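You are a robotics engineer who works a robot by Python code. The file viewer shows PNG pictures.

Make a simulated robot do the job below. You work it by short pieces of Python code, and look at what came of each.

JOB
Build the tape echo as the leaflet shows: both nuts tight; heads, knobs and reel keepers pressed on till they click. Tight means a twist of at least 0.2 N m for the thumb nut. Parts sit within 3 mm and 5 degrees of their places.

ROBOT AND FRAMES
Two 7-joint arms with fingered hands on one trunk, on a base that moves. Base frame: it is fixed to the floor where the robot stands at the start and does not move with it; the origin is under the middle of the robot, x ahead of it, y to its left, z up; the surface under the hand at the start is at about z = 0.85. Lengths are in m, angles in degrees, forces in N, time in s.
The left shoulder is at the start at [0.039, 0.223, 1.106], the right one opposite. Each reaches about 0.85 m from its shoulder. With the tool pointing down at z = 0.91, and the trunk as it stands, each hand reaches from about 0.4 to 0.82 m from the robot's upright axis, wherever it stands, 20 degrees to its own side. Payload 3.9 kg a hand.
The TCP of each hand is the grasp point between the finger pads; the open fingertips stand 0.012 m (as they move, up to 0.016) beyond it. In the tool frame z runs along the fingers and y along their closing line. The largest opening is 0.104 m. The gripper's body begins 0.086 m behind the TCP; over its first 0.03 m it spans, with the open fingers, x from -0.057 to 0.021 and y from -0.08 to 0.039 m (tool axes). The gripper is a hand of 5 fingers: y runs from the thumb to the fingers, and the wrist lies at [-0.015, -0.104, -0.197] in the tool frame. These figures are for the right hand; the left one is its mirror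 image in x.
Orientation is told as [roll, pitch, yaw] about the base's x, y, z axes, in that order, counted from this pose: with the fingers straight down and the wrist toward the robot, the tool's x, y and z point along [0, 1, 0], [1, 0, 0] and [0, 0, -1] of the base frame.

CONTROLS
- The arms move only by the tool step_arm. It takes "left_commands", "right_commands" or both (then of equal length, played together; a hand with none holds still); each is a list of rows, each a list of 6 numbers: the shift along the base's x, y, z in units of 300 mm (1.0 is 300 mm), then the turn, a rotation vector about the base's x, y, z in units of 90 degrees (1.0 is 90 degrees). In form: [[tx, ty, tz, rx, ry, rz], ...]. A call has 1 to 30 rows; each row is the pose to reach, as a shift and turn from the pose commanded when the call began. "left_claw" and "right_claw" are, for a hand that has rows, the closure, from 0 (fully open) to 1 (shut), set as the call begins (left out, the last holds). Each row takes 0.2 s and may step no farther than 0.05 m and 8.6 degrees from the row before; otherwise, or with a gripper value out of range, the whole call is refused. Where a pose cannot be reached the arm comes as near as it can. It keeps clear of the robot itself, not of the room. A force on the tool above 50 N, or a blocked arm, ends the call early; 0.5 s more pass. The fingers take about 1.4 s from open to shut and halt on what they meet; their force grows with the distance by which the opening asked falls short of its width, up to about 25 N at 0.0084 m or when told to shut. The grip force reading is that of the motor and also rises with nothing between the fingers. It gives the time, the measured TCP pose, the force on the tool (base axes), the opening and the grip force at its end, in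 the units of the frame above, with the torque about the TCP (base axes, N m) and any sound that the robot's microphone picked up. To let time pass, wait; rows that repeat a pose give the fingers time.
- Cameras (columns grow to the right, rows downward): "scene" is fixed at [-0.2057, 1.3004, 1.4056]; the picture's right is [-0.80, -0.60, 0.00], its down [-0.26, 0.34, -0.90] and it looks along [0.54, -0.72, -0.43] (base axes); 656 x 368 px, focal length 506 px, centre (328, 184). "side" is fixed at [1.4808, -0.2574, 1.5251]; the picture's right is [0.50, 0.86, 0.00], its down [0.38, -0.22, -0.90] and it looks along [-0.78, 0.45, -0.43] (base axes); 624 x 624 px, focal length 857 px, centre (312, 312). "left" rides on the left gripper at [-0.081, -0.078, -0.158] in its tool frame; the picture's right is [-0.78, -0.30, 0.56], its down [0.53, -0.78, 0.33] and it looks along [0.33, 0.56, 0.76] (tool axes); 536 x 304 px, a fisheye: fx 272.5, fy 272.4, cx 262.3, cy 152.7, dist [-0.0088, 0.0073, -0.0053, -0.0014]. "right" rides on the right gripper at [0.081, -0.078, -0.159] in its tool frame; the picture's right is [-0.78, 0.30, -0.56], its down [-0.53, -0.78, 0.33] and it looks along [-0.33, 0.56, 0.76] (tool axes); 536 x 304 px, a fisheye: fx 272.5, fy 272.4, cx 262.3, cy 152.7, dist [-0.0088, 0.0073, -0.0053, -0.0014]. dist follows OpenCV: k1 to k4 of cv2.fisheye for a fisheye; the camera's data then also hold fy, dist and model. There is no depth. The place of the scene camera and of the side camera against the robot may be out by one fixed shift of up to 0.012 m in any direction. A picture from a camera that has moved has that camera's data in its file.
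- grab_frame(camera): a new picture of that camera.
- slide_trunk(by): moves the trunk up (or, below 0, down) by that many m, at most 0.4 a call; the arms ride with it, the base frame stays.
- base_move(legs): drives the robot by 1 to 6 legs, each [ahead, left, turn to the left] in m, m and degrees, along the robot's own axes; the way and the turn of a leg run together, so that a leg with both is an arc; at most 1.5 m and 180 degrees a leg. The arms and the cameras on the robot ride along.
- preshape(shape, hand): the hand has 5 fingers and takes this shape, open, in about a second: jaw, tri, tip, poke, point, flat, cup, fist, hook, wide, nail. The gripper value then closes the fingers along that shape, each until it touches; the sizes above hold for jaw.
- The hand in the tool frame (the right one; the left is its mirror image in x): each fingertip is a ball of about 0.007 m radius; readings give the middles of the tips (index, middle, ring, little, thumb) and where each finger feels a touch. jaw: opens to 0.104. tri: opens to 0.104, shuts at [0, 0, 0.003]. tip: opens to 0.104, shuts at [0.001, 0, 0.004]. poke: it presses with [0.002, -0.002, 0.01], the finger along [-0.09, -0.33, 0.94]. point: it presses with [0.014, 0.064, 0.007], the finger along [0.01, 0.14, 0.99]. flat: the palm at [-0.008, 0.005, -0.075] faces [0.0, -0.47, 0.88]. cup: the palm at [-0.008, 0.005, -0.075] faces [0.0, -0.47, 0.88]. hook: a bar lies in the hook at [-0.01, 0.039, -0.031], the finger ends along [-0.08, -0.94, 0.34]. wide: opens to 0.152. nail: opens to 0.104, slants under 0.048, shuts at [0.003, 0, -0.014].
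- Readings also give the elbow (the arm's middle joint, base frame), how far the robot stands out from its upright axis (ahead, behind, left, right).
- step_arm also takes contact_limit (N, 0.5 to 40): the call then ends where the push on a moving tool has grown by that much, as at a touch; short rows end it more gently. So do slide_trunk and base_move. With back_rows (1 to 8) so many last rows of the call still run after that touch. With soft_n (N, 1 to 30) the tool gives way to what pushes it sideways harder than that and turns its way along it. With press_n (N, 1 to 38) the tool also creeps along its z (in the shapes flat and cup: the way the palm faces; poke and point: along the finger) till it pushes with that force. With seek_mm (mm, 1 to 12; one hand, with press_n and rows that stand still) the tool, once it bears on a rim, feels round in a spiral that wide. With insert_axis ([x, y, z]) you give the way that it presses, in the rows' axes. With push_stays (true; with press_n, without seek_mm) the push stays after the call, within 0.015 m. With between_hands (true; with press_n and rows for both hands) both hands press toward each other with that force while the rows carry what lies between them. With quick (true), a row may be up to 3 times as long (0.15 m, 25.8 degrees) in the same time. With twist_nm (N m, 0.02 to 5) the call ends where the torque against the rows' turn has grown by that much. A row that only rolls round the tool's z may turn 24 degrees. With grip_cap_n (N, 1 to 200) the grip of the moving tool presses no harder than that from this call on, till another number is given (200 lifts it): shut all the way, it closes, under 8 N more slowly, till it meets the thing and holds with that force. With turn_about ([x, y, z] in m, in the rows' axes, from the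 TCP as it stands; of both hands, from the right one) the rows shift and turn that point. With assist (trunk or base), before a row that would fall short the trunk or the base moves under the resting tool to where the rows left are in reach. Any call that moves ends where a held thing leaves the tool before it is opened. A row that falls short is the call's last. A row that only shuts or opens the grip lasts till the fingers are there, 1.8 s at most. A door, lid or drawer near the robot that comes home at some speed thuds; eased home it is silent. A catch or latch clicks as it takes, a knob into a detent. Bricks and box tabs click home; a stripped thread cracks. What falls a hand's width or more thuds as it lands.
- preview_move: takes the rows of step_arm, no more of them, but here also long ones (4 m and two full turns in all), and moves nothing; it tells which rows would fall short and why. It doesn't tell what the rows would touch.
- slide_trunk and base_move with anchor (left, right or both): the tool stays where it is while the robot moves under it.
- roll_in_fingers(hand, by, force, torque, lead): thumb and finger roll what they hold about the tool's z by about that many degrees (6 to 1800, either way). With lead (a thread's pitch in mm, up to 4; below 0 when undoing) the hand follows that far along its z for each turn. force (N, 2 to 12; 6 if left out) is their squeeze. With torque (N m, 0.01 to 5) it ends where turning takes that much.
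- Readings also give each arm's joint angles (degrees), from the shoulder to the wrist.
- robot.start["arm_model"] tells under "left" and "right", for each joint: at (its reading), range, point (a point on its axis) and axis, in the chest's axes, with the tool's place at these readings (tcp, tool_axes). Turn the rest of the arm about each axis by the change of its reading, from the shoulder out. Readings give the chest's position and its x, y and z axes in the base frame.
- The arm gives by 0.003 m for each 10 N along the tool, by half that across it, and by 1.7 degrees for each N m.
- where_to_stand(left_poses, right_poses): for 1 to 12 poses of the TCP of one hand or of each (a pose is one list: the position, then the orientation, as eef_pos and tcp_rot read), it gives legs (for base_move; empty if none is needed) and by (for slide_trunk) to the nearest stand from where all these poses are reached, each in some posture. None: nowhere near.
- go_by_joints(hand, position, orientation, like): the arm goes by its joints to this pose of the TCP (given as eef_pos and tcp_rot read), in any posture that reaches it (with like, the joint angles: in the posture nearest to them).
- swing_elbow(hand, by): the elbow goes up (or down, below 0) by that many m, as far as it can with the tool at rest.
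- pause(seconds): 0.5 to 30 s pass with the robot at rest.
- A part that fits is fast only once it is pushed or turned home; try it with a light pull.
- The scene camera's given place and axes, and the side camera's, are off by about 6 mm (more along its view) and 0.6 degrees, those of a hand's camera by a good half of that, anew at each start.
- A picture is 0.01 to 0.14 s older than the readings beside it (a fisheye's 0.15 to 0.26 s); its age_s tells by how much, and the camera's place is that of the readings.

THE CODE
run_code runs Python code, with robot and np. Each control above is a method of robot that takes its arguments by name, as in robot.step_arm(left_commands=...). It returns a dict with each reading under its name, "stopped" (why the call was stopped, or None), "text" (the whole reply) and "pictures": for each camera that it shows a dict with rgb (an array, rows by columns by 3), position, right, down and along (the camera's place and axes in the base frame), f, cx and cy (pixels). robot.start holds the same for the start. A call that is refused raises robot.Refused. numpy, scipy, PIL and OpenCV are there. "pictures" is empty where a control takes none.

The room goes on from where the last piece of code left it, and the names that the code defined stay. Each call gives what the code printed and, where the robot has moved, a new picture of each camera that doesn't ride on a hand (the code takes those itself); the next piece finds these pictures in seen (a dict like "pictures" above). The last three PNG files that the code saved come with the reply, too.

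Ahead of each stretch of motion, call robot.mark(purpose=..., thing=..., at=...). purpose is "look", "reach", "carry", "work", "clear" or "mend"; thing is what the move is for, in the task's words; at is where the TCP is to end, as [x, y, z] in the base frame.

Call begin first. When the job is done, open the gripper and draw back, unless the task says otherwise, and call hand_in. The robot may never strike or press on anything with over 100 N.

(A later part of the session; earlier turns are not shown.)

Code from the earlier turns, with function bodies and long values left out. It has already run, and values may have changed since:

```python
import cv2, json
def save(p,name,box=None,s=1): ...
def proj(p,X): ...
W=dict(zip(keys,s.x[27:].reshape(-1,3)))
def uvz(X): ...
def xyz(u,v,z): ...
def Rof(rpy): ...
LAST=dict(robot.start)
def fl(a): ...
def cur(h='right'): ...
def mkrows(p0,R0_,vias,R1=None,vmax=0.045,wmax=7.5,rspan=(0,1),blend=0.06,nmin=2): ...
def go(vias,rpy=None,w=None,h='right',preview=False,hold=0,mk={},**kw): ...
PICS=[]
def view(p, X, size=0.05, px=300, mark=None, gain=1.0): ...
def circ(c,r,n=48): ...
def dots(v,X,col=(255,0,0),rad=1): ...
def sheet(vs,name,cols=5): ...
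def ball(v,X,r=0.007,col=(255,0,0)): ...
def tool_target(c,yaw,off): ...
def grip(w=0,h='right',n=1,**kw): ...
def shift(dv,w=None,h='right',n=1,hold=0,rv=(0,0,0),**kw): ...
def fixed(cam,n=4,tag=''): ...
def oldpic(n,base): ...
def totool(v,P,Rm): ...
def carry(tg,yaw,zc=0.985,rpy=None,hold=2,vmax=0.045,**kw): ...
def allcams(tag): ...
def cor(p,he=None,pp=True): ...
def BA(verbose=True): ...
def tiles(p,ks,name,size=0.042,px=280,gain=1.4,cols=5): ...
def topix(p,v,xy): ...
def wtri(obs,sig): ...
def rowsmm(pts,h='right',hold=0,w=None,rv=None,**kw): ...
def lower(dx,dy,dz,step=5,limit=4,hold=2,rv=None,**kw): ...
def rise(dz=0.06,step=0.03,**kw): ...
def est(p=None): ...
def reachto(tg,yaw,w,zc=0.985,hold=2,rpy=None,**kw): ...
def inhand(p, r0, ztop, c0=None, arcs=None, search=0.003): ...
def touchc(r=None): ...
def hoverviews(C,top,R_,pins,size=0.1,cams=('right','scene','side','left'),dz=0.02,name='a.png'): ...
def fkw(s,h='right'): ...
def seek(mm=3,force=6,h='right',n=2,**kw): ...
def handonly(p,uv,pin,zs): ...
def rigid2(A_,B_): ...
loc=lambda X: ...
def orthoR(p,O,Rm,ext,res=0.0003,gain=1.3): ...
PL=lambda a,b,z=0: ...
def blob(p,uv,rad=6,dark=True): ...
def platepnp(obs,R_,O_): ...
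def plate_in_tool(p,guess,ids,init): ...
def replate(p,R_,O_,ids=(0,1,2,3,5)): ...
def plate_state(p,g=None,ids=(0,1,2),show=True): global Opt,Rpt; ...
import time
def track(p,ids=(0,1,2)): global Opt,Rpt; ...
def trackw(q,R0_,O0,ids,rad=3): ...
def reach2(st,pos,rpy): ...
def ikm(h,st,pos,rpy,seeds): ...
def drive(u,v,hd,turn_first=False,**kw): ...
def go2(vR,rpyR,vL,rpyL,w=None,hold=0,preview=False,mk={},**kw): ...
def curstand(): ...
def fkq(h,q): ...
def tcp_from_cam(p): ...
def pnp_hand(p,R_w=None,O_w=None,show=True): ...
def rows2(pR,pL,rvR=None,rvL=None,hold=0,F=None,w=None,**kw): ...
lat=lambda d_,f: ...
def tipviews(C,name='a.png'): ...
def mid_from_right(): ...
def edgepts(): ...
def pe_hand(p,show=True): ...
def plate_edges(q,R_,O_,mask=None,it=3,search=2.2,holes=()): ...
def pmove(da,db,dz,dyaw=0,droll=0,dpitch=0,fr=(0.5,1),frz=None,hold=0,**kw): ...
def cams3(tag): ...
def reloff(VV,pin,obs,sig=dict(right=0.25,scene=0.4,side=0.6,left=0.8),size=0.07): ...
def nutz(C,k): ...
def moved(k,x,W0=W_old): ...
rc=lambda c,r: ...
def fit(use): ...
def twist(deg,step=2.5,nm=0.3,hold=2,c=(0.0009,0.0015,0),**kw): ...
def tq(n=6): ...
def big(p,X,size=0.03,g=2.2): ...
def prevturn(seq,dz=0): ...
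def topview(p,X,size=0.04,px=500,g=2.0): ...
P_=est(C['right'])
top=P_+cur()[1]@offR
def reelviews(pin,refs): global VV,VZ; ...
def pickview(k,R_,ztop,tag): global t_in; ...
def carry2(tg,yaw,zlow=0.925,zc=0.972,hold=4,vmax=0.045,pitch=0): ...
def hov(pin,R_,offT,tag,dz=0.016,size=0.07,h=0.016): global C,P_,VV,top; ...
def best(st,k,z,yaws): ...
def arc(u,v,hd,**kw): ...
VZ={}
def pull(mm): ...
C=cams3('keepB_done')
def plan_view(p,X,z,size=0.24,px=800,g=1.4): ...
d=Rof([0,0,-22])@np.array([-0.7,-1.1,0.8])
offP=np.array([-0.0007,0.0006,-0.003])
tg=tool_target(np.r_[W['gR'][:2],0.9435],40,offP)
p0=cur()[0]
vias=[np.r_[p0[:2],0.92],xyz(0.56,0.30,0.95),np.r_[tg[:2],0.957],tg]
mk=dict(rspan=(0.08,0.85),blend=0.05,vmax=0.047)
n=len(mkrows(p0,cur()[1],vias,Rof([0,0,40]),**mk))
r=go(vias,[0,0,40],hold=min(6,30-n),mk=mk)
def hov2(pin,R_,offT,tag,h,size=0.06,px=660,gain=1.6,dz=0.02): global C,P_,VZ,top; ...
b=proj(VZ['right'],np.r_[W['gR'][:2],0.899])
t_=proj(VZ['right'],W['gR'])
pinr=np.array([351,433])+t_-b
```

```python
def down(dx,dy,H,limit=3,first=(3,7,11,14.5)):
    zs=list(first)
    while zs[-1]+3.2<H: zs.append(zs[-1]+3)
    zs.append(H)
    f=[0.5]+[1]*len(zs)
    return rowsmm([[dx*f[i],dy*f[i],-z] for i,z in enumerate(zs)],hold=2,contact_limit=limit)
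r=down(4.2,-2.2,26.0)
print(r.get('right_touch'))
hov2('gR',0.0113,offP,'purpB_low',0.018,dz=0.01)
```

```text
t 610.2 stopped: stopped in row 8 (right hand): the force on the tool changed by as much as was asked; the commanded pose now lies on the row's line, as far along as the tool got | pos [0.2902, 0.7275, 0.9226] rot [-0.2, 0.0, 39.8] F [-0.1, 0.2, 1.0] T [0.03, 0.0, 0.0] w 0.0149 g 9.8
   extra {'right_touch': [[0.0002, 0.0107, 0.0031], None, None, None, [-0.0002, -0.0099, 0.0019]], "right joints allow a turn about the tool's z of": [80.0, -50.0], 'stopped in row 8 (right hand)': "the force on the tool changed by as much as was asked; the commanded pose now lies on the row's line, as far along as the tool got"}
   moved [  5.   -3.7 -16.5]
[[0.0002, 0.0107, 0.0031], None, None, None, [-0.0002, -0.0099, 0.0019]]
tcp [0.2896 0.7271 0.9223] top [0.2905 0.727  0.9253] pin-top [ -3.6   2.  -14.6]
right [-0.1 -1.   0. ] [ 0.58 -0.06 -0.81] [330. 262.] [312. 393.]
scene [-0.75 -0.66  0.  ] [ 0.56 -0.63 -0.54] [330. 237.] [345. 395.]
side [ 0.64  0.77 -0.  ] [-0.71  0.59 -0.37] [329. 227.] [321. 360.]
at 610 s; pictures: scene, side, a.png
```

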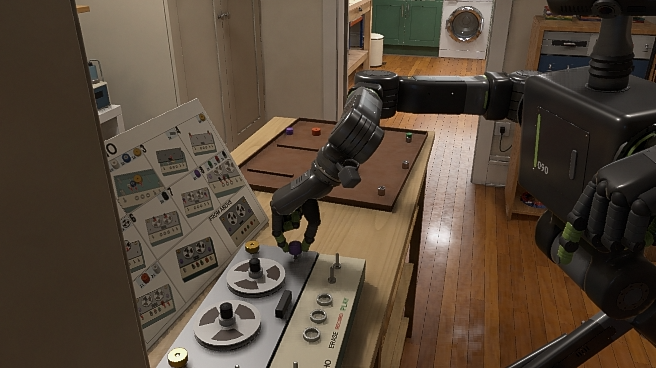

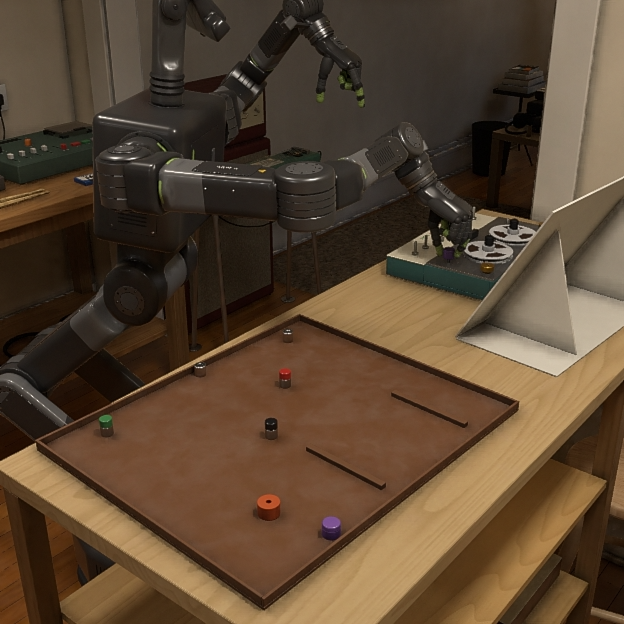

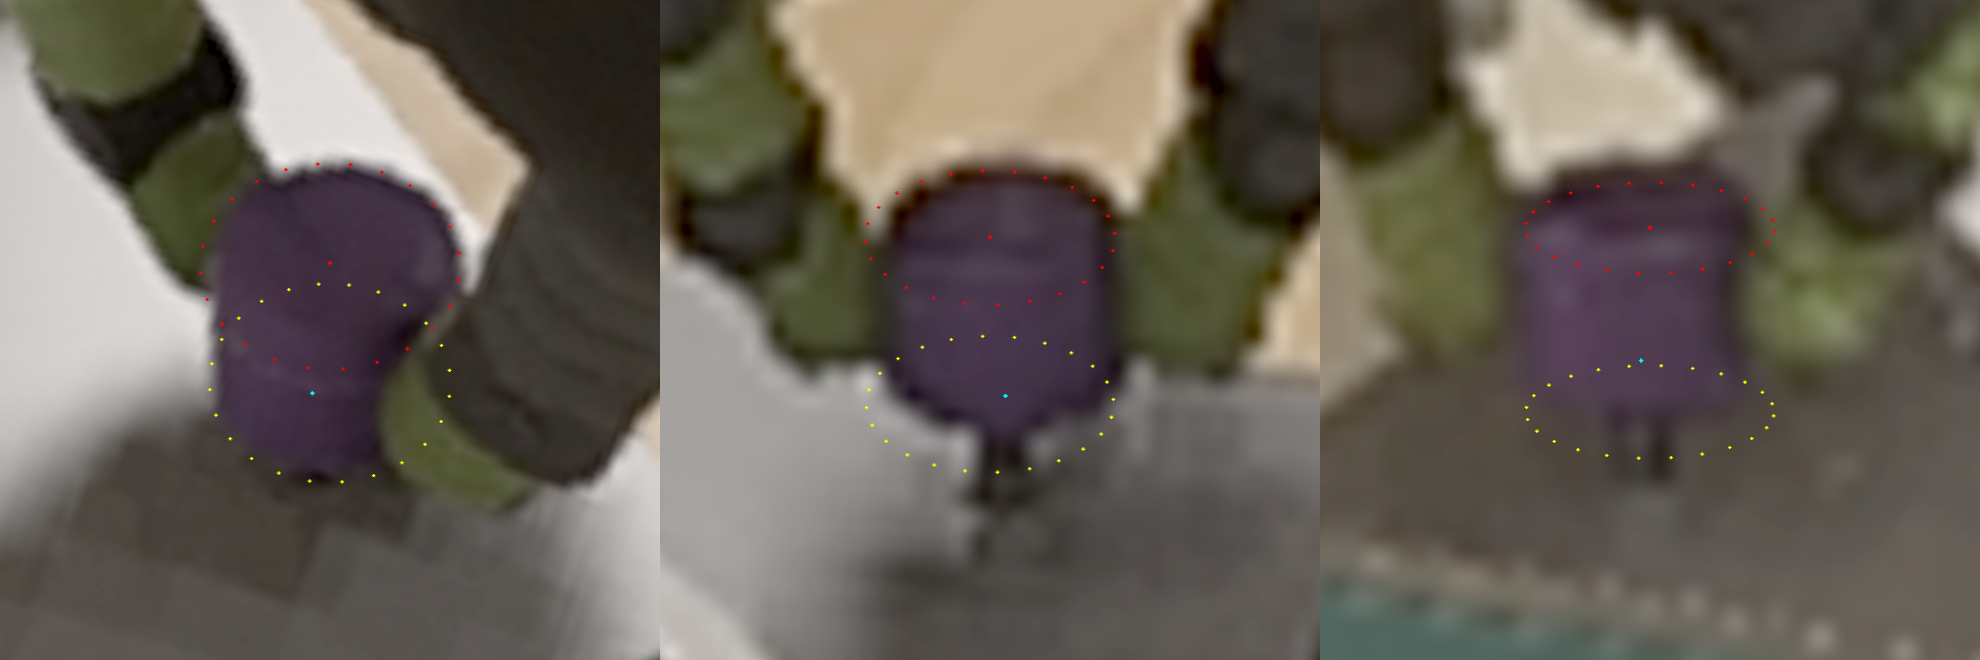

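```python
dx,dy=-1.1,1.6
r=rowsmm([[dx/2,dy/2,0.8],[dx,dy,0.8],[dx,dy,0],[dx,dy,-2],[dx,dy,-4.5],[dx,dy,-7],[dx,dy,-9.8]],hold=2,contact_limit=3)
print(r.get('right_touch'))
hov2('gR',0.0113,offP,'purpB_low2',0.018,dz=0.01)
```

```text
t 612.1 stopped: None | pos [0.2877, 0.7303, 0.9123] rot [-0.2, -0.1, 39.8] F [-1.8, 0.8, 1.3] T [0.04, 0.0, 0.03] w 0.0149 g 10.3
   extra {'left_mean force': [-0.41, -0.28, 0.15], 'right_mean force': [-1.12, 0.56, 1.97], 'right_touch': [[0.0004, 0.0106, 0.0025], None, None, None, [0.0, -0.0112, 0.0018]], "right joints allow a turn about the tool's z of": [80.0, -50.0]}
   moved [ -2.5   2.8 -10.3]
[[0.0004, 0.0106, 0.0025], None, None, None, [0.0, -0.0112, 0.0018]]
tcp [0.2883 0.7296 0.9123] top [0.2892 0.7294 0.9153] pin-top [-2.3 -0.5 -4.7]
right [-0.09 -1.    0.  ] [ 0.58 -0.05 -0.81] [330. 263.] [338. 316.]
scene [-0.75 -0.66  0.  ] [ 0.55 -0.62 -0.55] [330. 237.] [353. 288.]
side [ 0.64  0.77 -0.  ] [-0.71  0.59 -0.37] [330. 227.] [309. 269.]
at 612 s; pictures: scene, side, a.png
```

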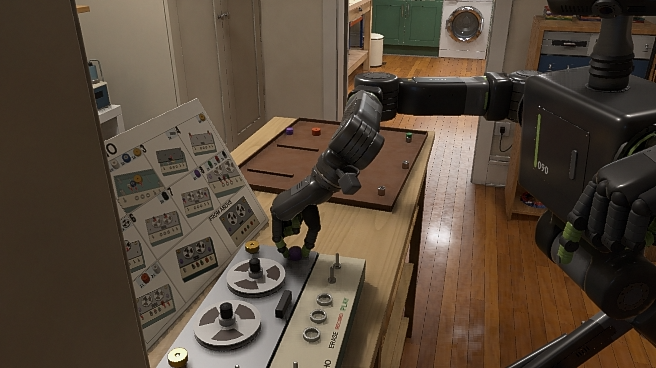

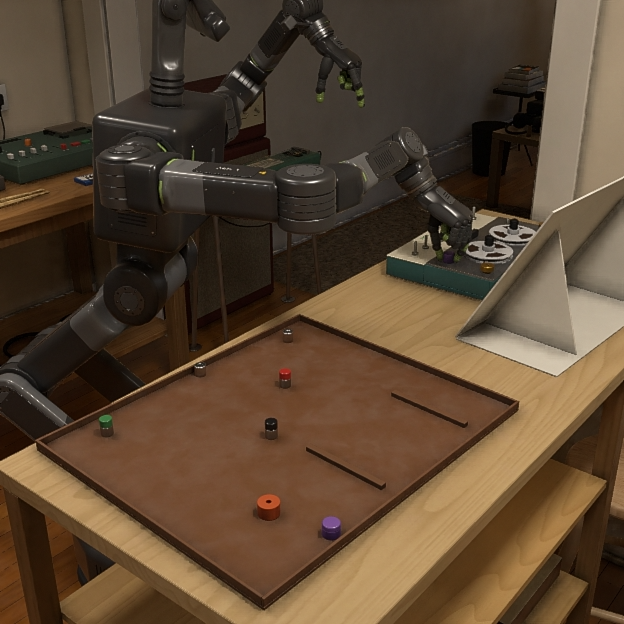

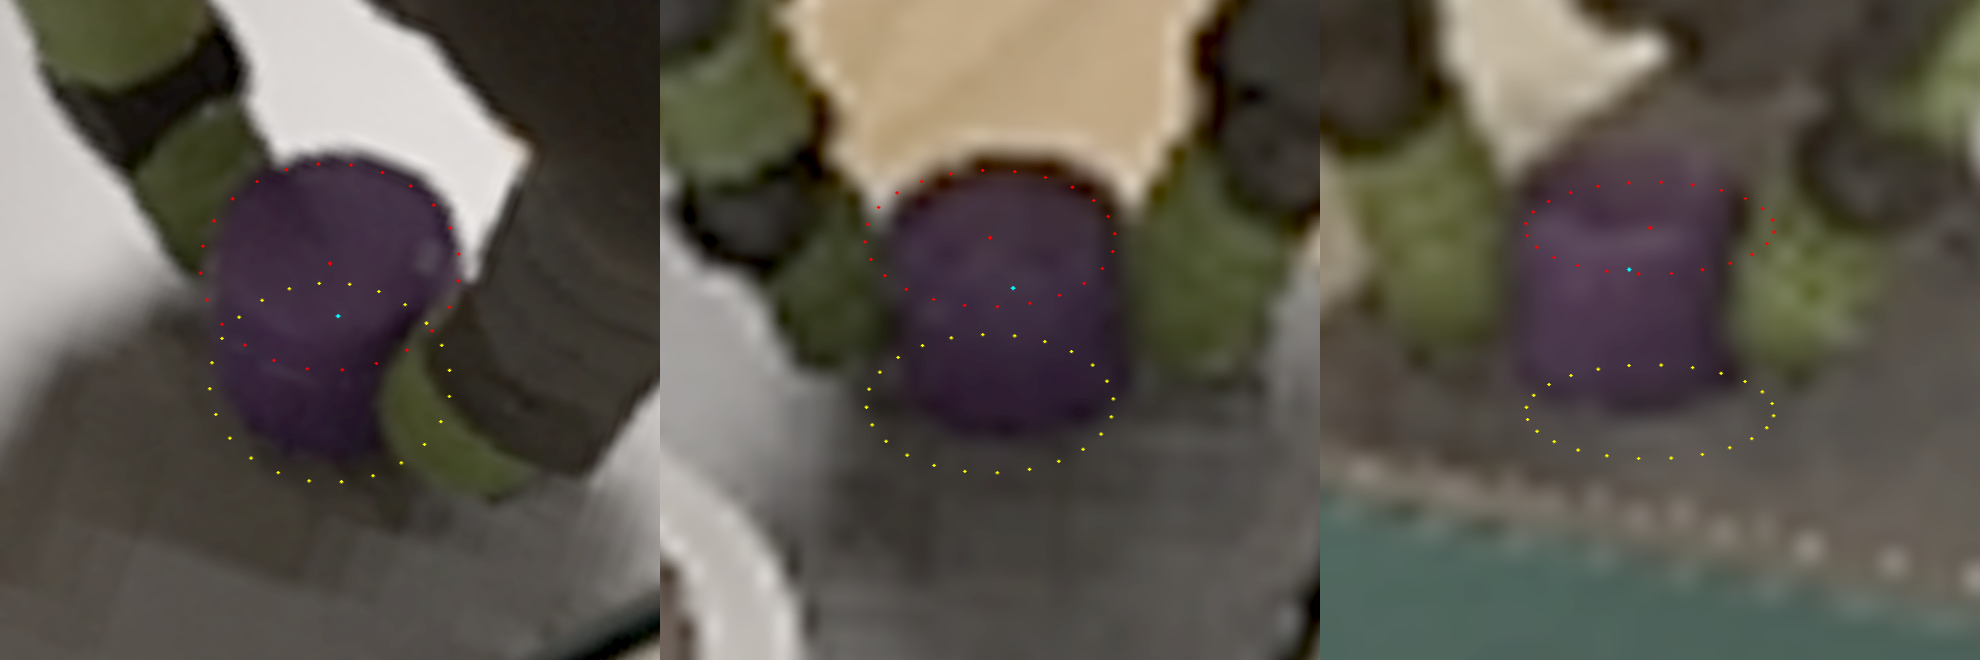

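```python
robot.mark(purpose='work',thing='first purple guide',at=fl(cur()[0]))
r=rowsmm([[-0.4,0.2,0]],hold=4,press_n=8); print(r.get('right_touch'))
hov2('gR',0.0113,offP,'purpB_press',0.018,dz=0.01)
```

```text
t 613.3 stopped: None | pos [0.2875, 0.7295, 0.9124] rot [-0.1, -0.3, 39.6] F [0.4, -2.8, 7.0] T [0.0, 0.03, -0.01] w 0.0154 g 9.9
   extra {'left_mean force': [-0.16, 0.02, 0.14], 'right_mean force': [-0.37, -0.78, 6.47], 'right_touch': [[0.0023, 0.0121, 0.0063], None, None, None, [0.0007, -0.0142, 0.0053]], "right joints allow a turn about the tool's z of": [80.0, -50.0], 'heard': 'snap'}
   moved [-0.2 -0.8  0.1]
[[0.0023, 0.0121, 0.0063], None, None, None, [0.0007, -0.0142, 0.0053]]
tcp [0.2881 0.7289 0.9117] top [0.289  0.7288 0.9147] pin-top [-2.1  0.2 -4. ]
right [-0.09 -1.    0.  ] [ 0.58 -0.05 -0.81] [330. 262.] [330. 309.]
scene [-0.75 -0.66  0.  ] [ 0.55 -0.62 -0.55] [329. 237.] [346. 284.]
side [ 0.64  0.77 -0.  ] [-0.71  0.59 -0.37] [330. 227.] [316. 261.]
at 613 s; pictures: scene, side, a.png
```

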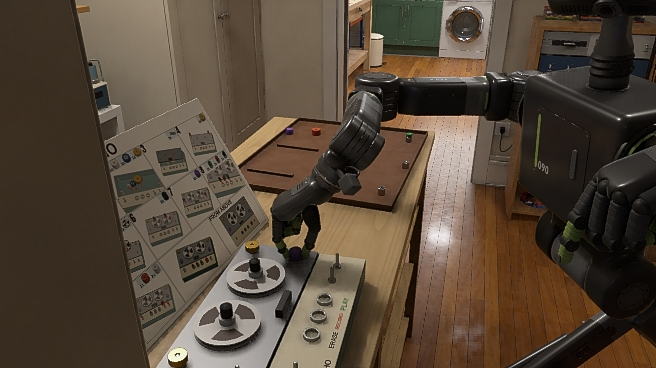

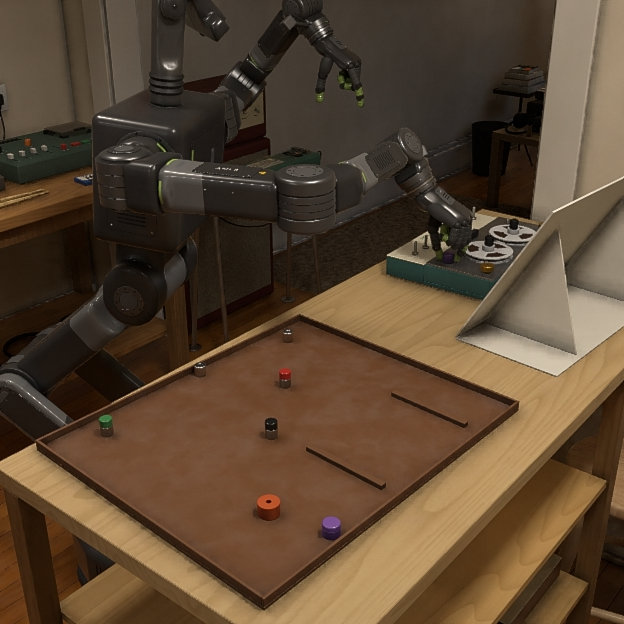

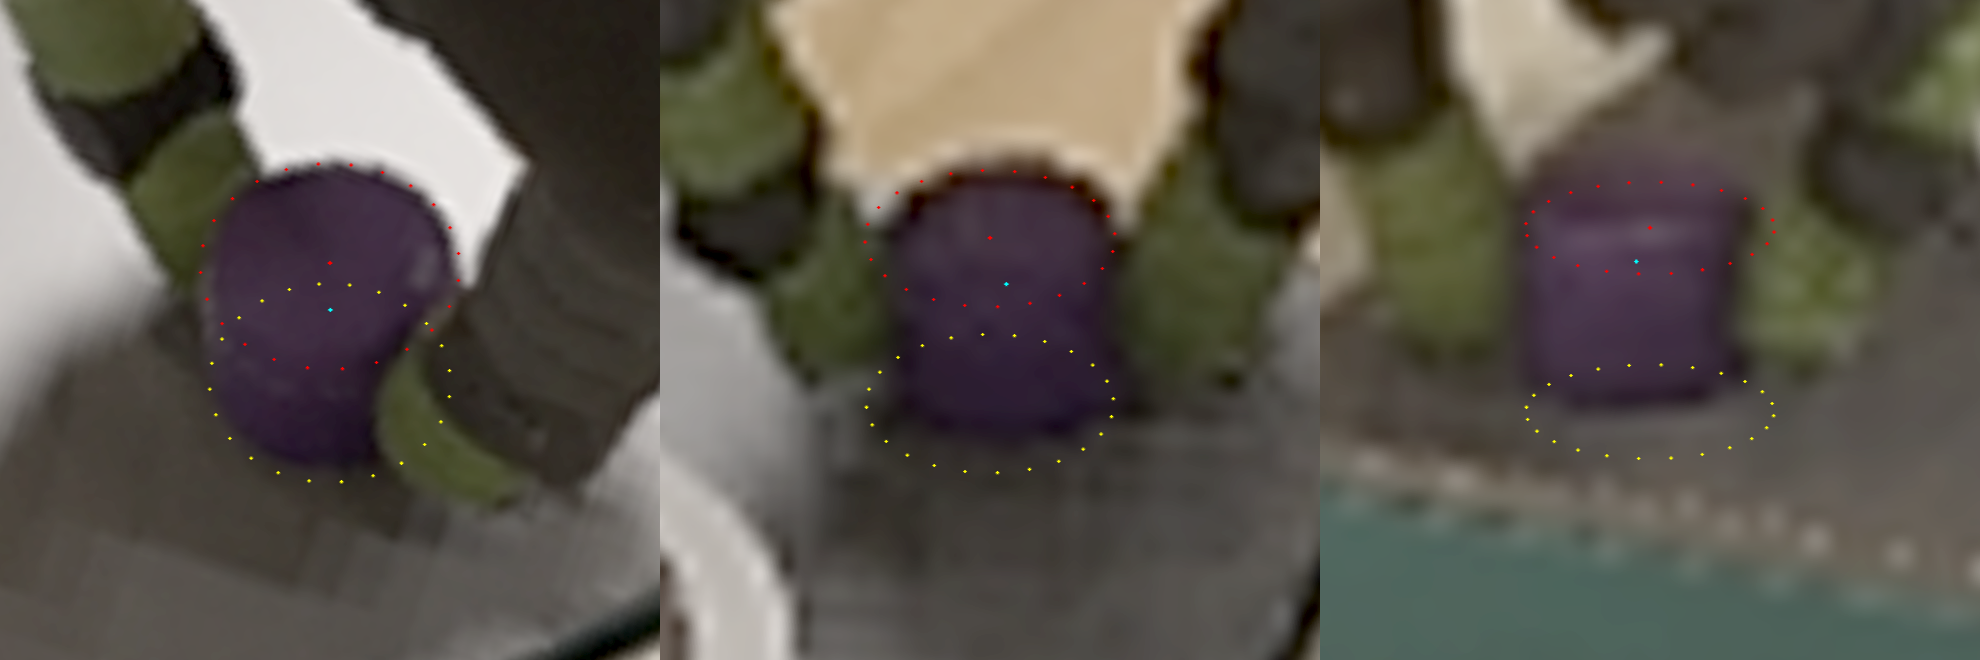

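```python
r=pull(7.3)
```

```text
t 614.4 stopped: None | pos [0.289, 0.7288, 0.912] rot [-0.3, 0.0, 39.8] F [0.6, 1.9, -5.9] T [0.03, -0.04, -0.01] w 0.0147 g 10.0
   extra {'left_mean force': [0.13, 0.25, 0.16], 'right_mean force': [0.05, 0.77, -4.44], 'right_touch': [[0.0006, 0.01, 0.003], None, None, None, [0.0001, -0.012, 0.0019]], "right joints allow a turn about the tool's z of": [80.0, -50.0]}
   moved [ 1.5 -0.7 -0.4]
[[0.0006, 0.01, 0.003], None, None, None, [0.0001, -0.012, 0.0019]]
at 614 s; pictures: scene, side
```

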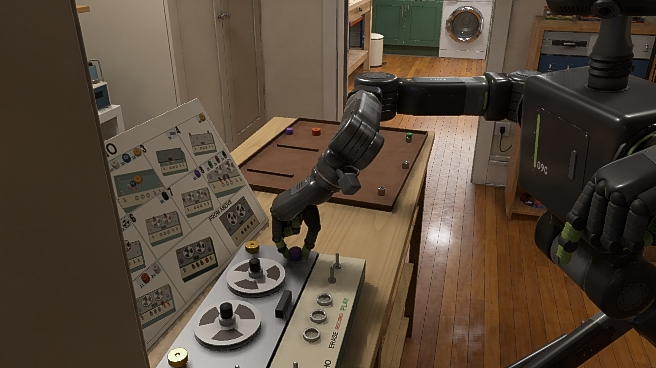

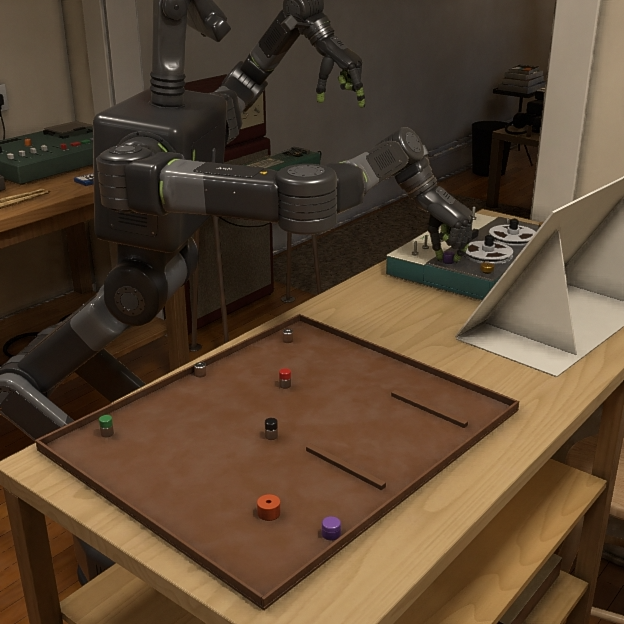

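```python
p=cur()[0]
robot.mark(purpose='clear',thing='first purple guide',at=fl(p+[0,0,0.045]))
r=rowsmm([[0,0,-2],[0,0,-2],[0,0,0],[0,0,8],[0,0,26],[0,0,45]],w=0.034)
tg=tool_target(np.r_[W['purpA'][:2],0.883],-44,[0,0.001,0])
robot.mark(purpose='reach',thing='second purple guide',at=fl(np.r_[tg[:2],0.870]))
viasP=[xyz(0.57,0.30,0.955),np.r_[tg[:2],0.925],tg]
r=go(viasP,[0,0,-44],hold=5,mk=dict(rspan=(0.03,0.9),blend=0.05)); print(r['right_joint angles'],r.get('right_touch'))
t=pickview('purpA',0.0106,0.8722,'purpA_over')
im,f=plan_view(PICS[-1],W['purpA'],0.865,size=0.12,px=600)
P_=est(PICS[-1]); R_=cur()[1]
for tp in np.array(LAST['right_fingertips'])[[0,4]]:
    q=f(tcp_from_cam(PICS[-1])[0]+R_@tp); cv2.circle(im,(int(q[0]),int(q[1])),35,(255,255,0),1)
save(im,'b.png')
```

```text
t 616.1 stopped: None | pos [0.2868, 0.729, 0.9588] rot [-0.3, 0.0, 39.8] F [0.0, 0.5, 0.1] T [-0.05, 0.01, 0.03] w 0.0345 g 0.1
   extra {"right joints allow a turn about the tool's z of": [80.0, -50.0]}
   moved [-2.2  0.2 46.8]
t 622.1 stopped: None | pos [0.8002, 0.1567, 0.8843] rot [0.3, -0.1, -43.9] F [0.6, -0.2, -0.2] T [-0.03, -0.02, 0.0] w 0.0345 g 0.2
   extra {'left_mean force': [-0.23, 0.14, -0.08], 'right_mean force': [-0.18, -0.16, -0.06], "right joints allow a turn about the tool's z of": [0.0, -50.0]}
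[92.6, 57.1, -86.0, 29.3, -126.0, 73.2, -111.1] None
top centre [0.7995 0.1571 0.8722] r 10.46 e 0.05 in tool [ 0.5 -0.9 11.9]
est [0.8    0.1564 0.8842]
at 622 s; pictures: scene, side, a.png, b.png
```

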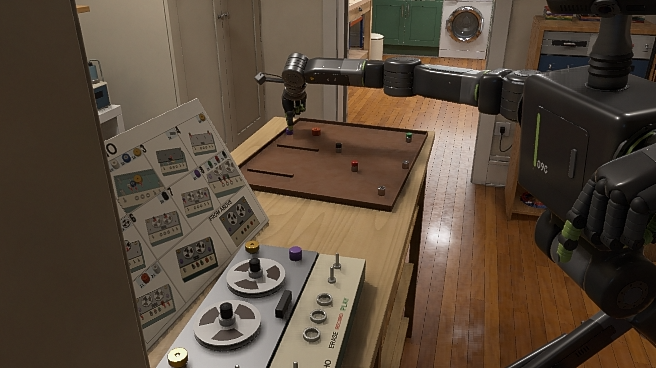

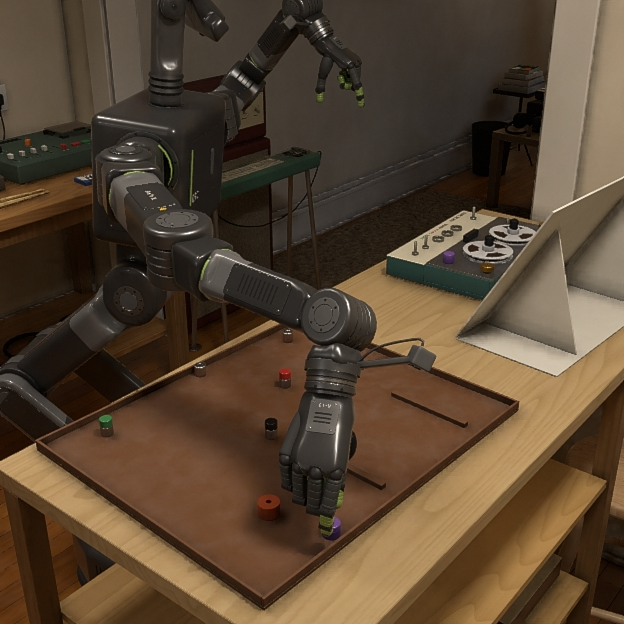

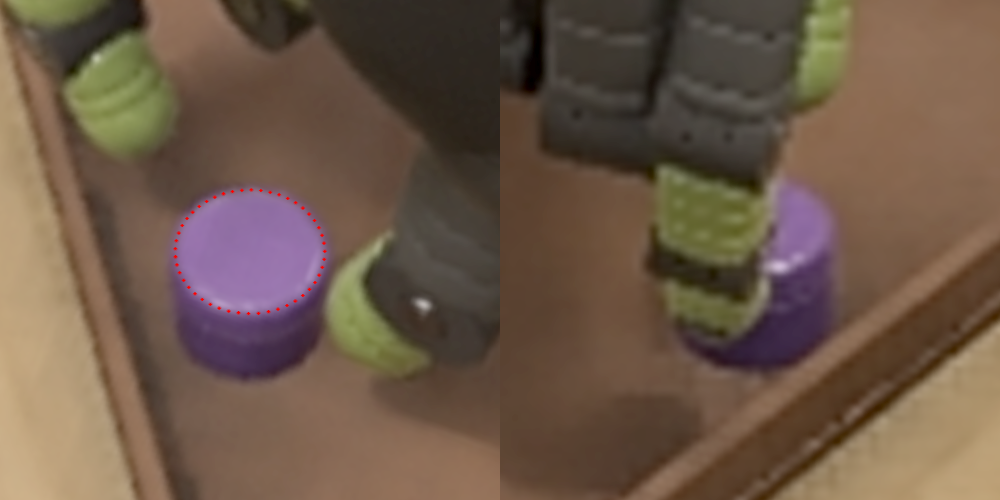

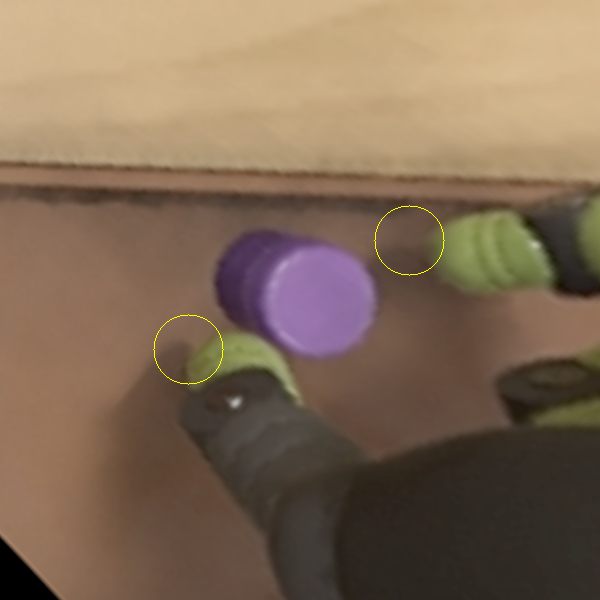

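```python
d=Rof([0,0,-44])@np.array([0.0,-1.5,0])
r=rowsmm([[d[0],d[1],-3],[d[0],d[1],-7],[d[0],d[1],-11],[d[0],d[1],-14.3]],hold=2,w=0.030,contact_limit=3); print(r.get('right_touch'))
t=pickview('purpA',0.0106,0.8722,'purpA_around')
```

```text
t 623.5 stopped: None | pos [0.7973, 0.1579, 0.8693] rot [0.3, 0.1, -44.1] F [-0.3, -0.1, 1.0] T [-0.02, -0.01, 0.0] w 0.0296 g 0.1
   extra {'left_mean force': [0.34, 0.04, -0.09], 'right_mean force': [0.16, 0.22, -0.14], "right joints allow a turn about the tool's z of": [0.0, -50.0]}
   moved [ -2.9   1.2 -15. ]
None
top centre [0.8002 0.1562 0.8722] r 10.47 e 0.06 in tool [-0.5  2.7 -3.1]
est [0.798  0.1582 0.8692]
at 624 s; pictures: scene, side, a.png
```

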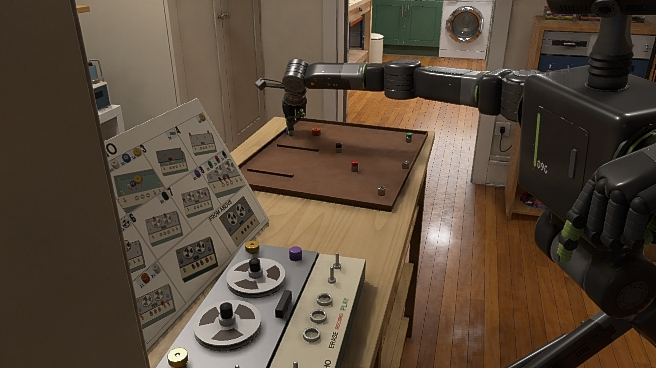

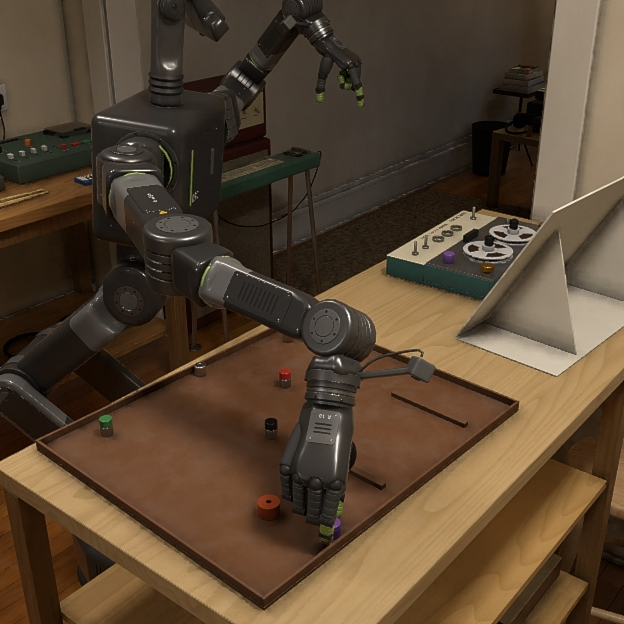

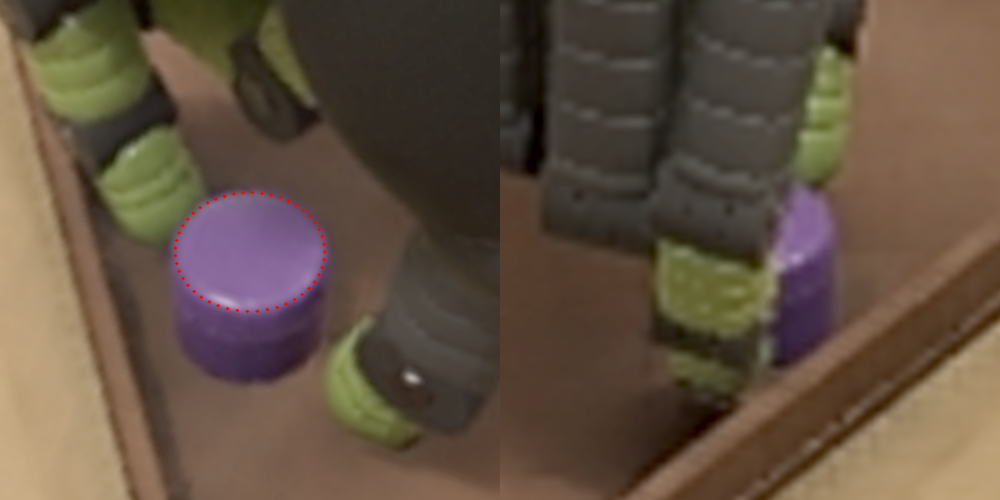

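```python
d=Rof([0,0,-44])@np.array([-0.2,1.7,-0.8])
r=rowsmm([d],hold=5,w=0,grip_cap_n=10); print(r['right_fingertips'],r.get('right_touch'))
t=pickview('purpA',0.0106,0.8722,'purpA_grip')
for st in [(0.011,0.46,47),(0.011,0.475,47)]:
    for k,z,ys in [('gL',0.915,(55,65,72)),('kL',0.92,(50,60,70)),('sK',0.915,(35,50)),('kO',0.92,(30,45)),('kR',0.92,(30,45)),('orange',0.868,(-35,-25,-15)),('green',0.875,(-40,-25)),('black',0.875,(-25,-10)),('knobB',0.868,(-70,-60)),('knobA',0.868,(-30,-10))]:
        print(st,k,[(y,)+tuple(float(x) for x in reach2(st,np.r_[W[k][:2],z],[0,0,y])[1:]) for y in ys])
```

```text
t 625.2 stopped: None | pos [0.7987, 0.157, 0.8711] rot [0.3, 0.0, -44.1] F [0.2, -0.7, -0.3] T [-0.01, -0.02, -0.03] w 0.0194 g 10.3
   extra {'left_mean force': [-0.36, -0.3, 0.07], 'right_mean force': [-0.06, -0.02, 0.01], 'right_touch': [[0.0009, 0.0119, 0.0021], None, None, None, [0.0001, -0.0114, 0.0025]], "right joints allow a turn about the tool's z of": [0.0, -50.0]}
   moved [ 1.4 -0.9  1.8]
[[0.0009, 0.0163, 0.0039], [-0.0082, -0.0034, -0.0562], [-0.0249, -0.0074, -0.0624], [-0.0358, -0.0075, -0.0678], [0.0, -0.0162, 0.0028]] [[0.0009, 0.0119, 0.0021], None, None, None, [0.0001, -0.0114, 0.0025]]
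top centre [0.8001 0.156  0.8722] r 10.49 e 0.06 in tool [ 0.3  1.  -4.1]
est [0.7989 0.1567 0.8696]
(0.011, 0.46, 47) gL [(55, 0.0, 15.0), (65, 0.0, 18.0), (72, 0.0, 19.0)]
(0.011, 0.46, 47) kL [(50, 0.0, 15.0), (60, 0.0, 18.0), (70, 0.0, 21.0)]
(0.011, 0.46, 47) sK [(35, 0.0, 23.0), (50, 0.0, 29.0)]
(0.011, 0.46, 47) kO [(30, 0.0, 29.0), (45, 0.0, 25.0)]
(0.011, 0.46, 47) kR [(30, 0.0, 21.0), (45, 0.0, 19.0)]
(0.011, 0.46, 47) orange [(-35, 0.0, 33.0), (-25, 0.0, 27.0), (-15, 0.0, 12.0)]
(0.011, 0.46, 47) green [(-40, 0.0, 14.0), (-25, 0.0, 14.0)]
(0.011, 0.46, 47) black [(-25, 0.0, 42.0), (-10, 0.0, 39.0)]
(0.011, 0.46, 47) knobB [(-70, 0.0, 11.0), (-60, 0.0, 8.0)]
(0.011, 0.46, 47) knobA [(-30, 17.9, 2.0), (-10, 30.6, 2.0)]
(0.011, 0.475, 47) gL [(55, 0.0, 18.0), (65, 0.0, 21.0), (72, 0.0, 22.0)]
(0.011, 0.475, 47) kL [(50, 0.0, 18.0), (60, 0.0, 21.0), (70, 0.0, 24.0)]
(0.011, 0.475, 47) sK [(35, 0.0, 25.0), (50, 0.0, 31.0)]
(0.011, 0.475, 47) kO [(30, 0.0, 26.0), (45, 0.0, 23.0)]
(0.011, 0.475, 47) kR [(30, 0.0, 19.0), (45, 0.0, 16.0)]
(0.011, 0.475, 47) orange [(-35, 0.0, 25.0), (-25, 0.0, 21.0), (-15, 0.0, 5.0)]
(0.011, 0.475, 47) green [(-40, 0.0, 15.0), (-25, 0.0, 15.0)]
(0.011, 0.475, 47) black [(-25, 0.0, 42.0), (-10, 0.0, 39.0)]
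(0.011, 0.475, 47) knobB [(-70, 0.0, 12.0), (-60, 0.0, 10.0)]
(0.011, 0.475, 47) knobA [(-30, 17.7, 2.0), (-10, 28.7, 2.0)]
at 625 s; pictures: scene, side, a.png
```

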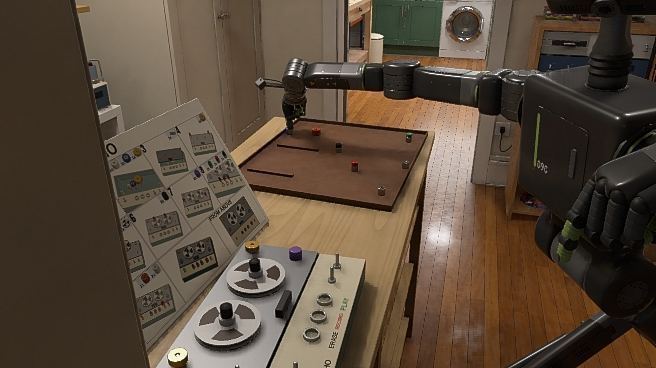

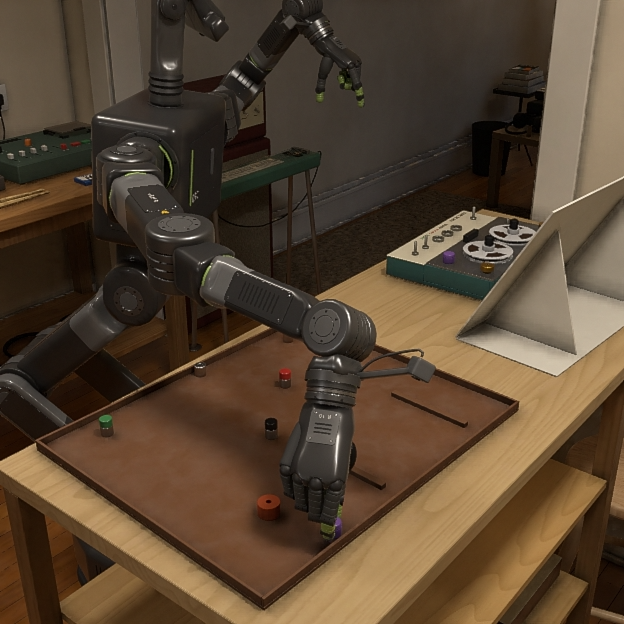

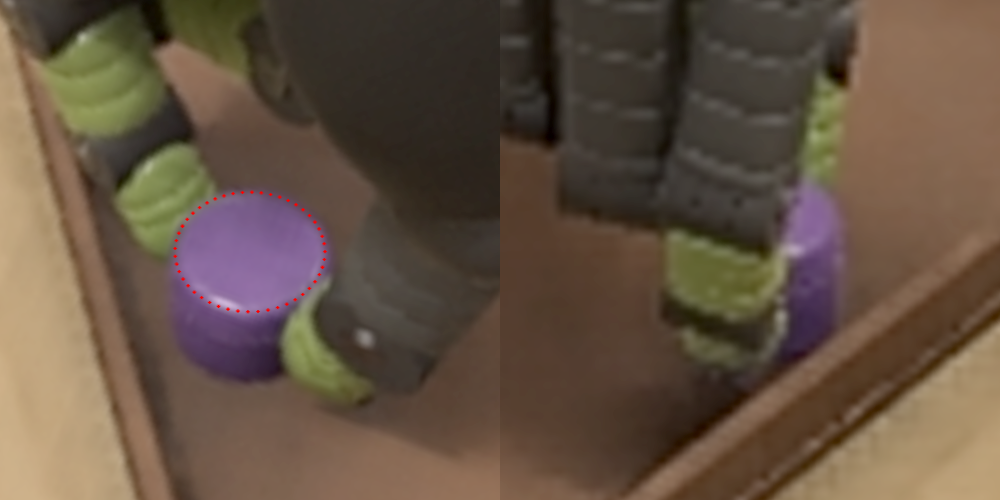

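```python
TG=[('gL',0.915,(60,70)),('kL',0.92,(60,70)),('kR',0.92,(30,45)),('orange',0.868,(-35,-25)),('green',0.875,(-40,-25)),('knobB',0.868,(-70,)),('knobA',0.868,(-50,-30))]
t0=time.time()
for st in [(u,v,h) for u in (0.011,-0.02) for v in (0.45,0.475,0.50) for h in (38,42,46)]:
    res=[(k,int(best(st,k,z,ys)[0])) for k,z,ys in TG]
    print(st,min(x[1] for x in res),res)
print(time.time()-t0)
```

```text
(0.011, 0.45, 38) -2 [('gL', -2), ('kL', 7), ('kR', 30), ('orange', 27), ('green', 27), ('knobB', 14), ('knobA', 6)]
(0.011, 0.45, 42) 2 [('gL', 8), ('kL', 13), ('kR', 27), ('orange', 31), ('green', 20), ('knobB', 12), ('knobA', 2)]
(0.011, 0.45, 46) 2 [('gL', 15), ('kL', 18), ('kR', 24), ('orange', 36), ('green', 15), ('knobB', 10), ('knobA', 2)]
(0.011, 0.475, 38) -1 [('gL', 8), ('kL', 12), ('kR', 26), ('orange', -1), ('green', 26), ('knobB', 16), ('knobA', 4)]
(0.011, 0.475, 42) 2 [('gL', 14), ('kL', 17), ('kR', 23), ('orange', 18), ('green', 21), ('knobB', 14), ('knobA', 2)]
(0.011, 0.475, 46) 3 [('gL', 21), ('kL', 22), ('kR', 19), ('orange', 24), ('green', 16), ('knobB', 13), ('knobA', 3)]
(0.011, 0.5, 38) -12 [('gL', 14), ('kL', 17), ('kR', 22), ('orange', -12), ('green', 28), ('knobB', 18), ('knobA', 3)]
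(0.011, 0.5, 42) -7 [('gL', 20), ('kL', 22), ('kR', 18), ('orange', -7), ('green', 22), ('knobB', 17), ('knobA', 2)]
(0.011, 0.5, 46) -4 [('gL', 26), ('kL', 27), ('kR', 15), ('orange', -4), ('green', 17), ('knobB', 16), ('knobA', 3)]
(-0.02, 0.45, 38) -10 [('gL', -9), ('kL', 7), ('kR', 35), ('orange', -10), ('green', 32), ('knobB', 14), ('knobA', 9)]
(-0.02, 0.45, 42) -5 [('gL', 5), ('kL', 13), ('kR', 31), ('orange', -5), ('green', 26), ('knobB', 18), ('knobA', 6)]
(-0.02, 0.45, 46) 0 [('gL', 13), ('kL', 19), ('kR', 28), ('orange', 0), ('green', 20), ('knobB', 16), ('knobA', 4)]
(-0.02, 0.475, 38) -20 [('gL', 5), ('kL', 12), ('kR', 30), ('orange', -20), ('green', 32), ('knobB', 20), ('knobA', 9)]
(-0.02, 0.475, 42) -15 [('gL', 13), ('kL', 18), ('kR', 27), ('orange', -15), ('green', 26), ('knobB', 20), ('knobA', 6)]
(-0.02, 0.475, 46) -11 [('gL', 20), ('kL', 23), ('kR', 24), ('orange', -11), ('green', 20), ('knobB', 18), ('knobA', 4)]
(-0.02, 0.5, 38) -30 [('gL', 12), ('kL', 17), ('kR', 26), ('orange', -30), ('green', 32), ('knobB', 24), ('knobA', 9)]
(-0.02, 0.5, 42) -25 [('gL', 19), ('kL', 23), ('kR', 23), ('orange', -25), ('green', 27), ('knobB', 22), ('knobA', 7)]
(-0.02, 0.5, 46) -21 [('gL', 25), ('kL', 28), ('kR', 20), ('orange', -21), ('green', 21), ('knobB', 21), ('knobA', 8)]
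50.48428559303284
at 625 s; pictures: none, as the robot has not moved
```

```python
for y in (-90,-80,-70,-60,-50): print(y,reach2((0.011,0.47,44),np.r_[W['knobA'][:2],0.868],[0,0,y]))
robot.mark(purpose='carry',thing='second purple guide',at=fl(np.r_[W['gL'][:2],0.914]))
p0=cur()[0]
r=go([np.r_[p0[:2],0.925],xyz(0.70,-0.02,0.94)],[0,0,-25],mk=dict(rspan=(0.3,1.0),blend=0.04,vmax=0.04)); print(r.get('right_touch'))
r=arc(0.011,0.468,44); print(r.get('right_touch'),np.round(uvz(cur()[0]),3))
offP=np.array([0.0002,0.0006,-0.004])
tg=tool_target(np.r_[W['gL'][:2],0.9435],62,offP)
vias=[xyz(0.53,0.36,0.975),xyz(0.495,0.78,0.975),np.r_[tg[:2],0.965],tg]
mk=dict(rspan=(0.0,0.85),blend=0.05,vmax=0.047)
go(vias,[0,0,62],preview=True,mk=mk)
```

```text
-90 ([120.0, 74.0, -126.0, 125.0, -90.0, 113.0, 3.0], np.float64(0.0), 2)
-80 ([121.0, 75.0, -127.0, 128.0, -96.0, 113.0, -5.0], np.float64(0.0), 2)
-70 ([122.0, 77.0, -128.0, 132.0, -102.0, 113.0, -13.0], np.float64(0.0), 2)
-60 ([121.0, 79.0, -127.0, 136.0, -109.0, 113.0, -22.0], np.float64(0.0), 2)
-50 ([114.0, 83.0, -119.0, 139.0, -116.0, 113.0, -32.0], np.float64(0.0), 2)
t 627.5 stopped: None | pos [0.6652, 0.2204, 0.9396] rot [-0.1, 0.1, -24.9] F [0.2, 0.8, -0.2] T [-0.01, 0.02, 0.01] w 0.019 g 9.7
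   extra {'right_touch': [[0.0011, 0.0115, 0.0035], None, None, None, [-0.0002, -0.0103, 0.0022]], "right joints allow a turn about the tool's z of": [90.0, -60.0]}
[[0.0011, 0.0115, 0.0035], None, None, None, [-0.0002, -0.0103, 0.0022]]
t 629.4 stopped: None | pos [0.6071, 0.3259, 0.9411] rot [-0.2, 0.1, -28.1] F [-0.3, -0.2, 0.4] T [-0.03, 0.01, -0.02] w 0.019 g 10.1
   extra {'right_touch': [[0.0008, 0.0112, 0.0032], None, None, None, [0.0005, -0.0099, 0.0025]]}
   stand [1.40e-02 4.64e-01 4.42e+01]
[[0.0008, 0.0112, 0.0032], None, None, None, [0.0005, -0.0099, 0.0025]] [0.682 0.099 0.941]
21 rows; every row is in reach
right fingertips at the last pose, as now bent (base frame): [[0.184, 0.988, 0.935], [0.183, 0.967, 0.996], [0.198, 0.958, 1.003], [0.206, 0.951, 1.008], [0.17, 0.96, 0.935]]
at 629 s; pictures: scene, side
```

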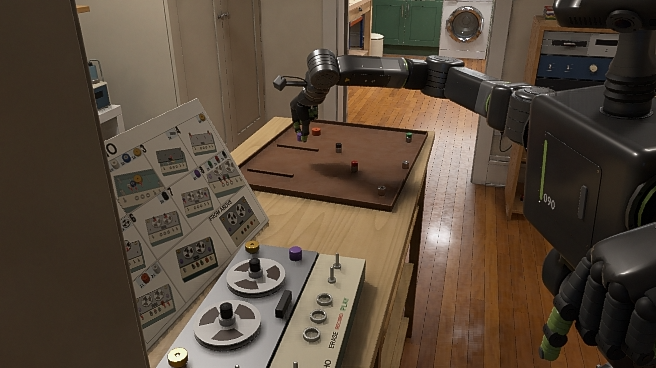

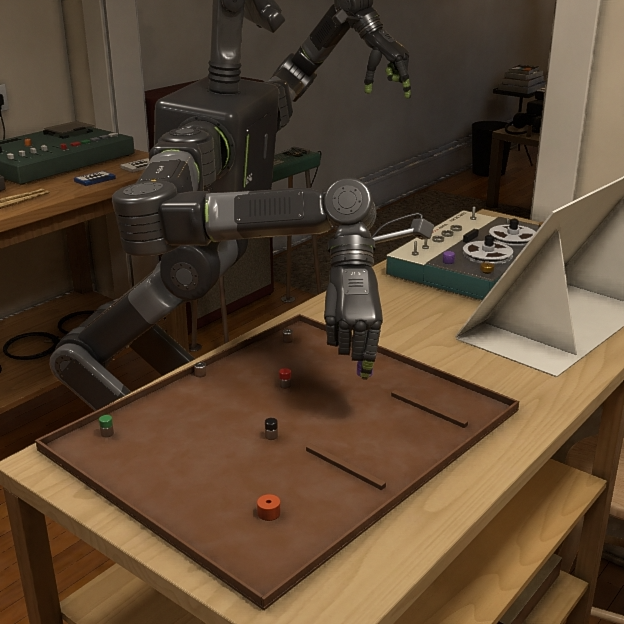

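```python
r=go(vias,[0,0,62],hold=6,mk=mk); print(r['right_joint angles'],r.get('right_touch'))
hov2('gL',0.0113,offP,'purpA_hover',0.018)
```

```text
t 635.5 stopped: None | pos [0.1762, 0.9742, 0.9374] rot [0.1, 0.0, 62.2] F [0.1, -0.2, 0.0] T [-0.02, 0.0, 0.02] w 0.0191 g 9.9
   extra {'left_mean force': [0.04, -0.11, 0.07], 'right_mean force': [-0.09, -0.14, -0.11], 'right_touch': [[0.0001, 0.0119, 0.0032], None, None, None, [0.0004, -0.01, 0.0018]], "right joints allow a turn about the tool's z of": [30.0, -30.0]}
[99.1, -8.1, -88.0, 56.1, -116.3, 67.8, -128.8] [[0.0001, 0.0119, 0.0032], None, None, None, [0.0004, -0.01, 0.0018]]
tcp [0.1765 0.9744 0.9381] top [0.1766 0.975  0.9421] pin-top [  0.3  -0.  -31.4]
right [ 0.3  -0.95  0.  ] [ 0.53  0.17 -0.83] [330. 197.] [331. 394.]
scene [-0.63 -0.77  0.  ] [ 0.56 -0.46 -0.69] [329. 168.] [328. 417.]
side [ 0.69  0.73 -0.  ] [-0.69  0.65 -0.32] [330. 120.] [331. 449.]
at 635 s; pictures: scene, side, a.png
```

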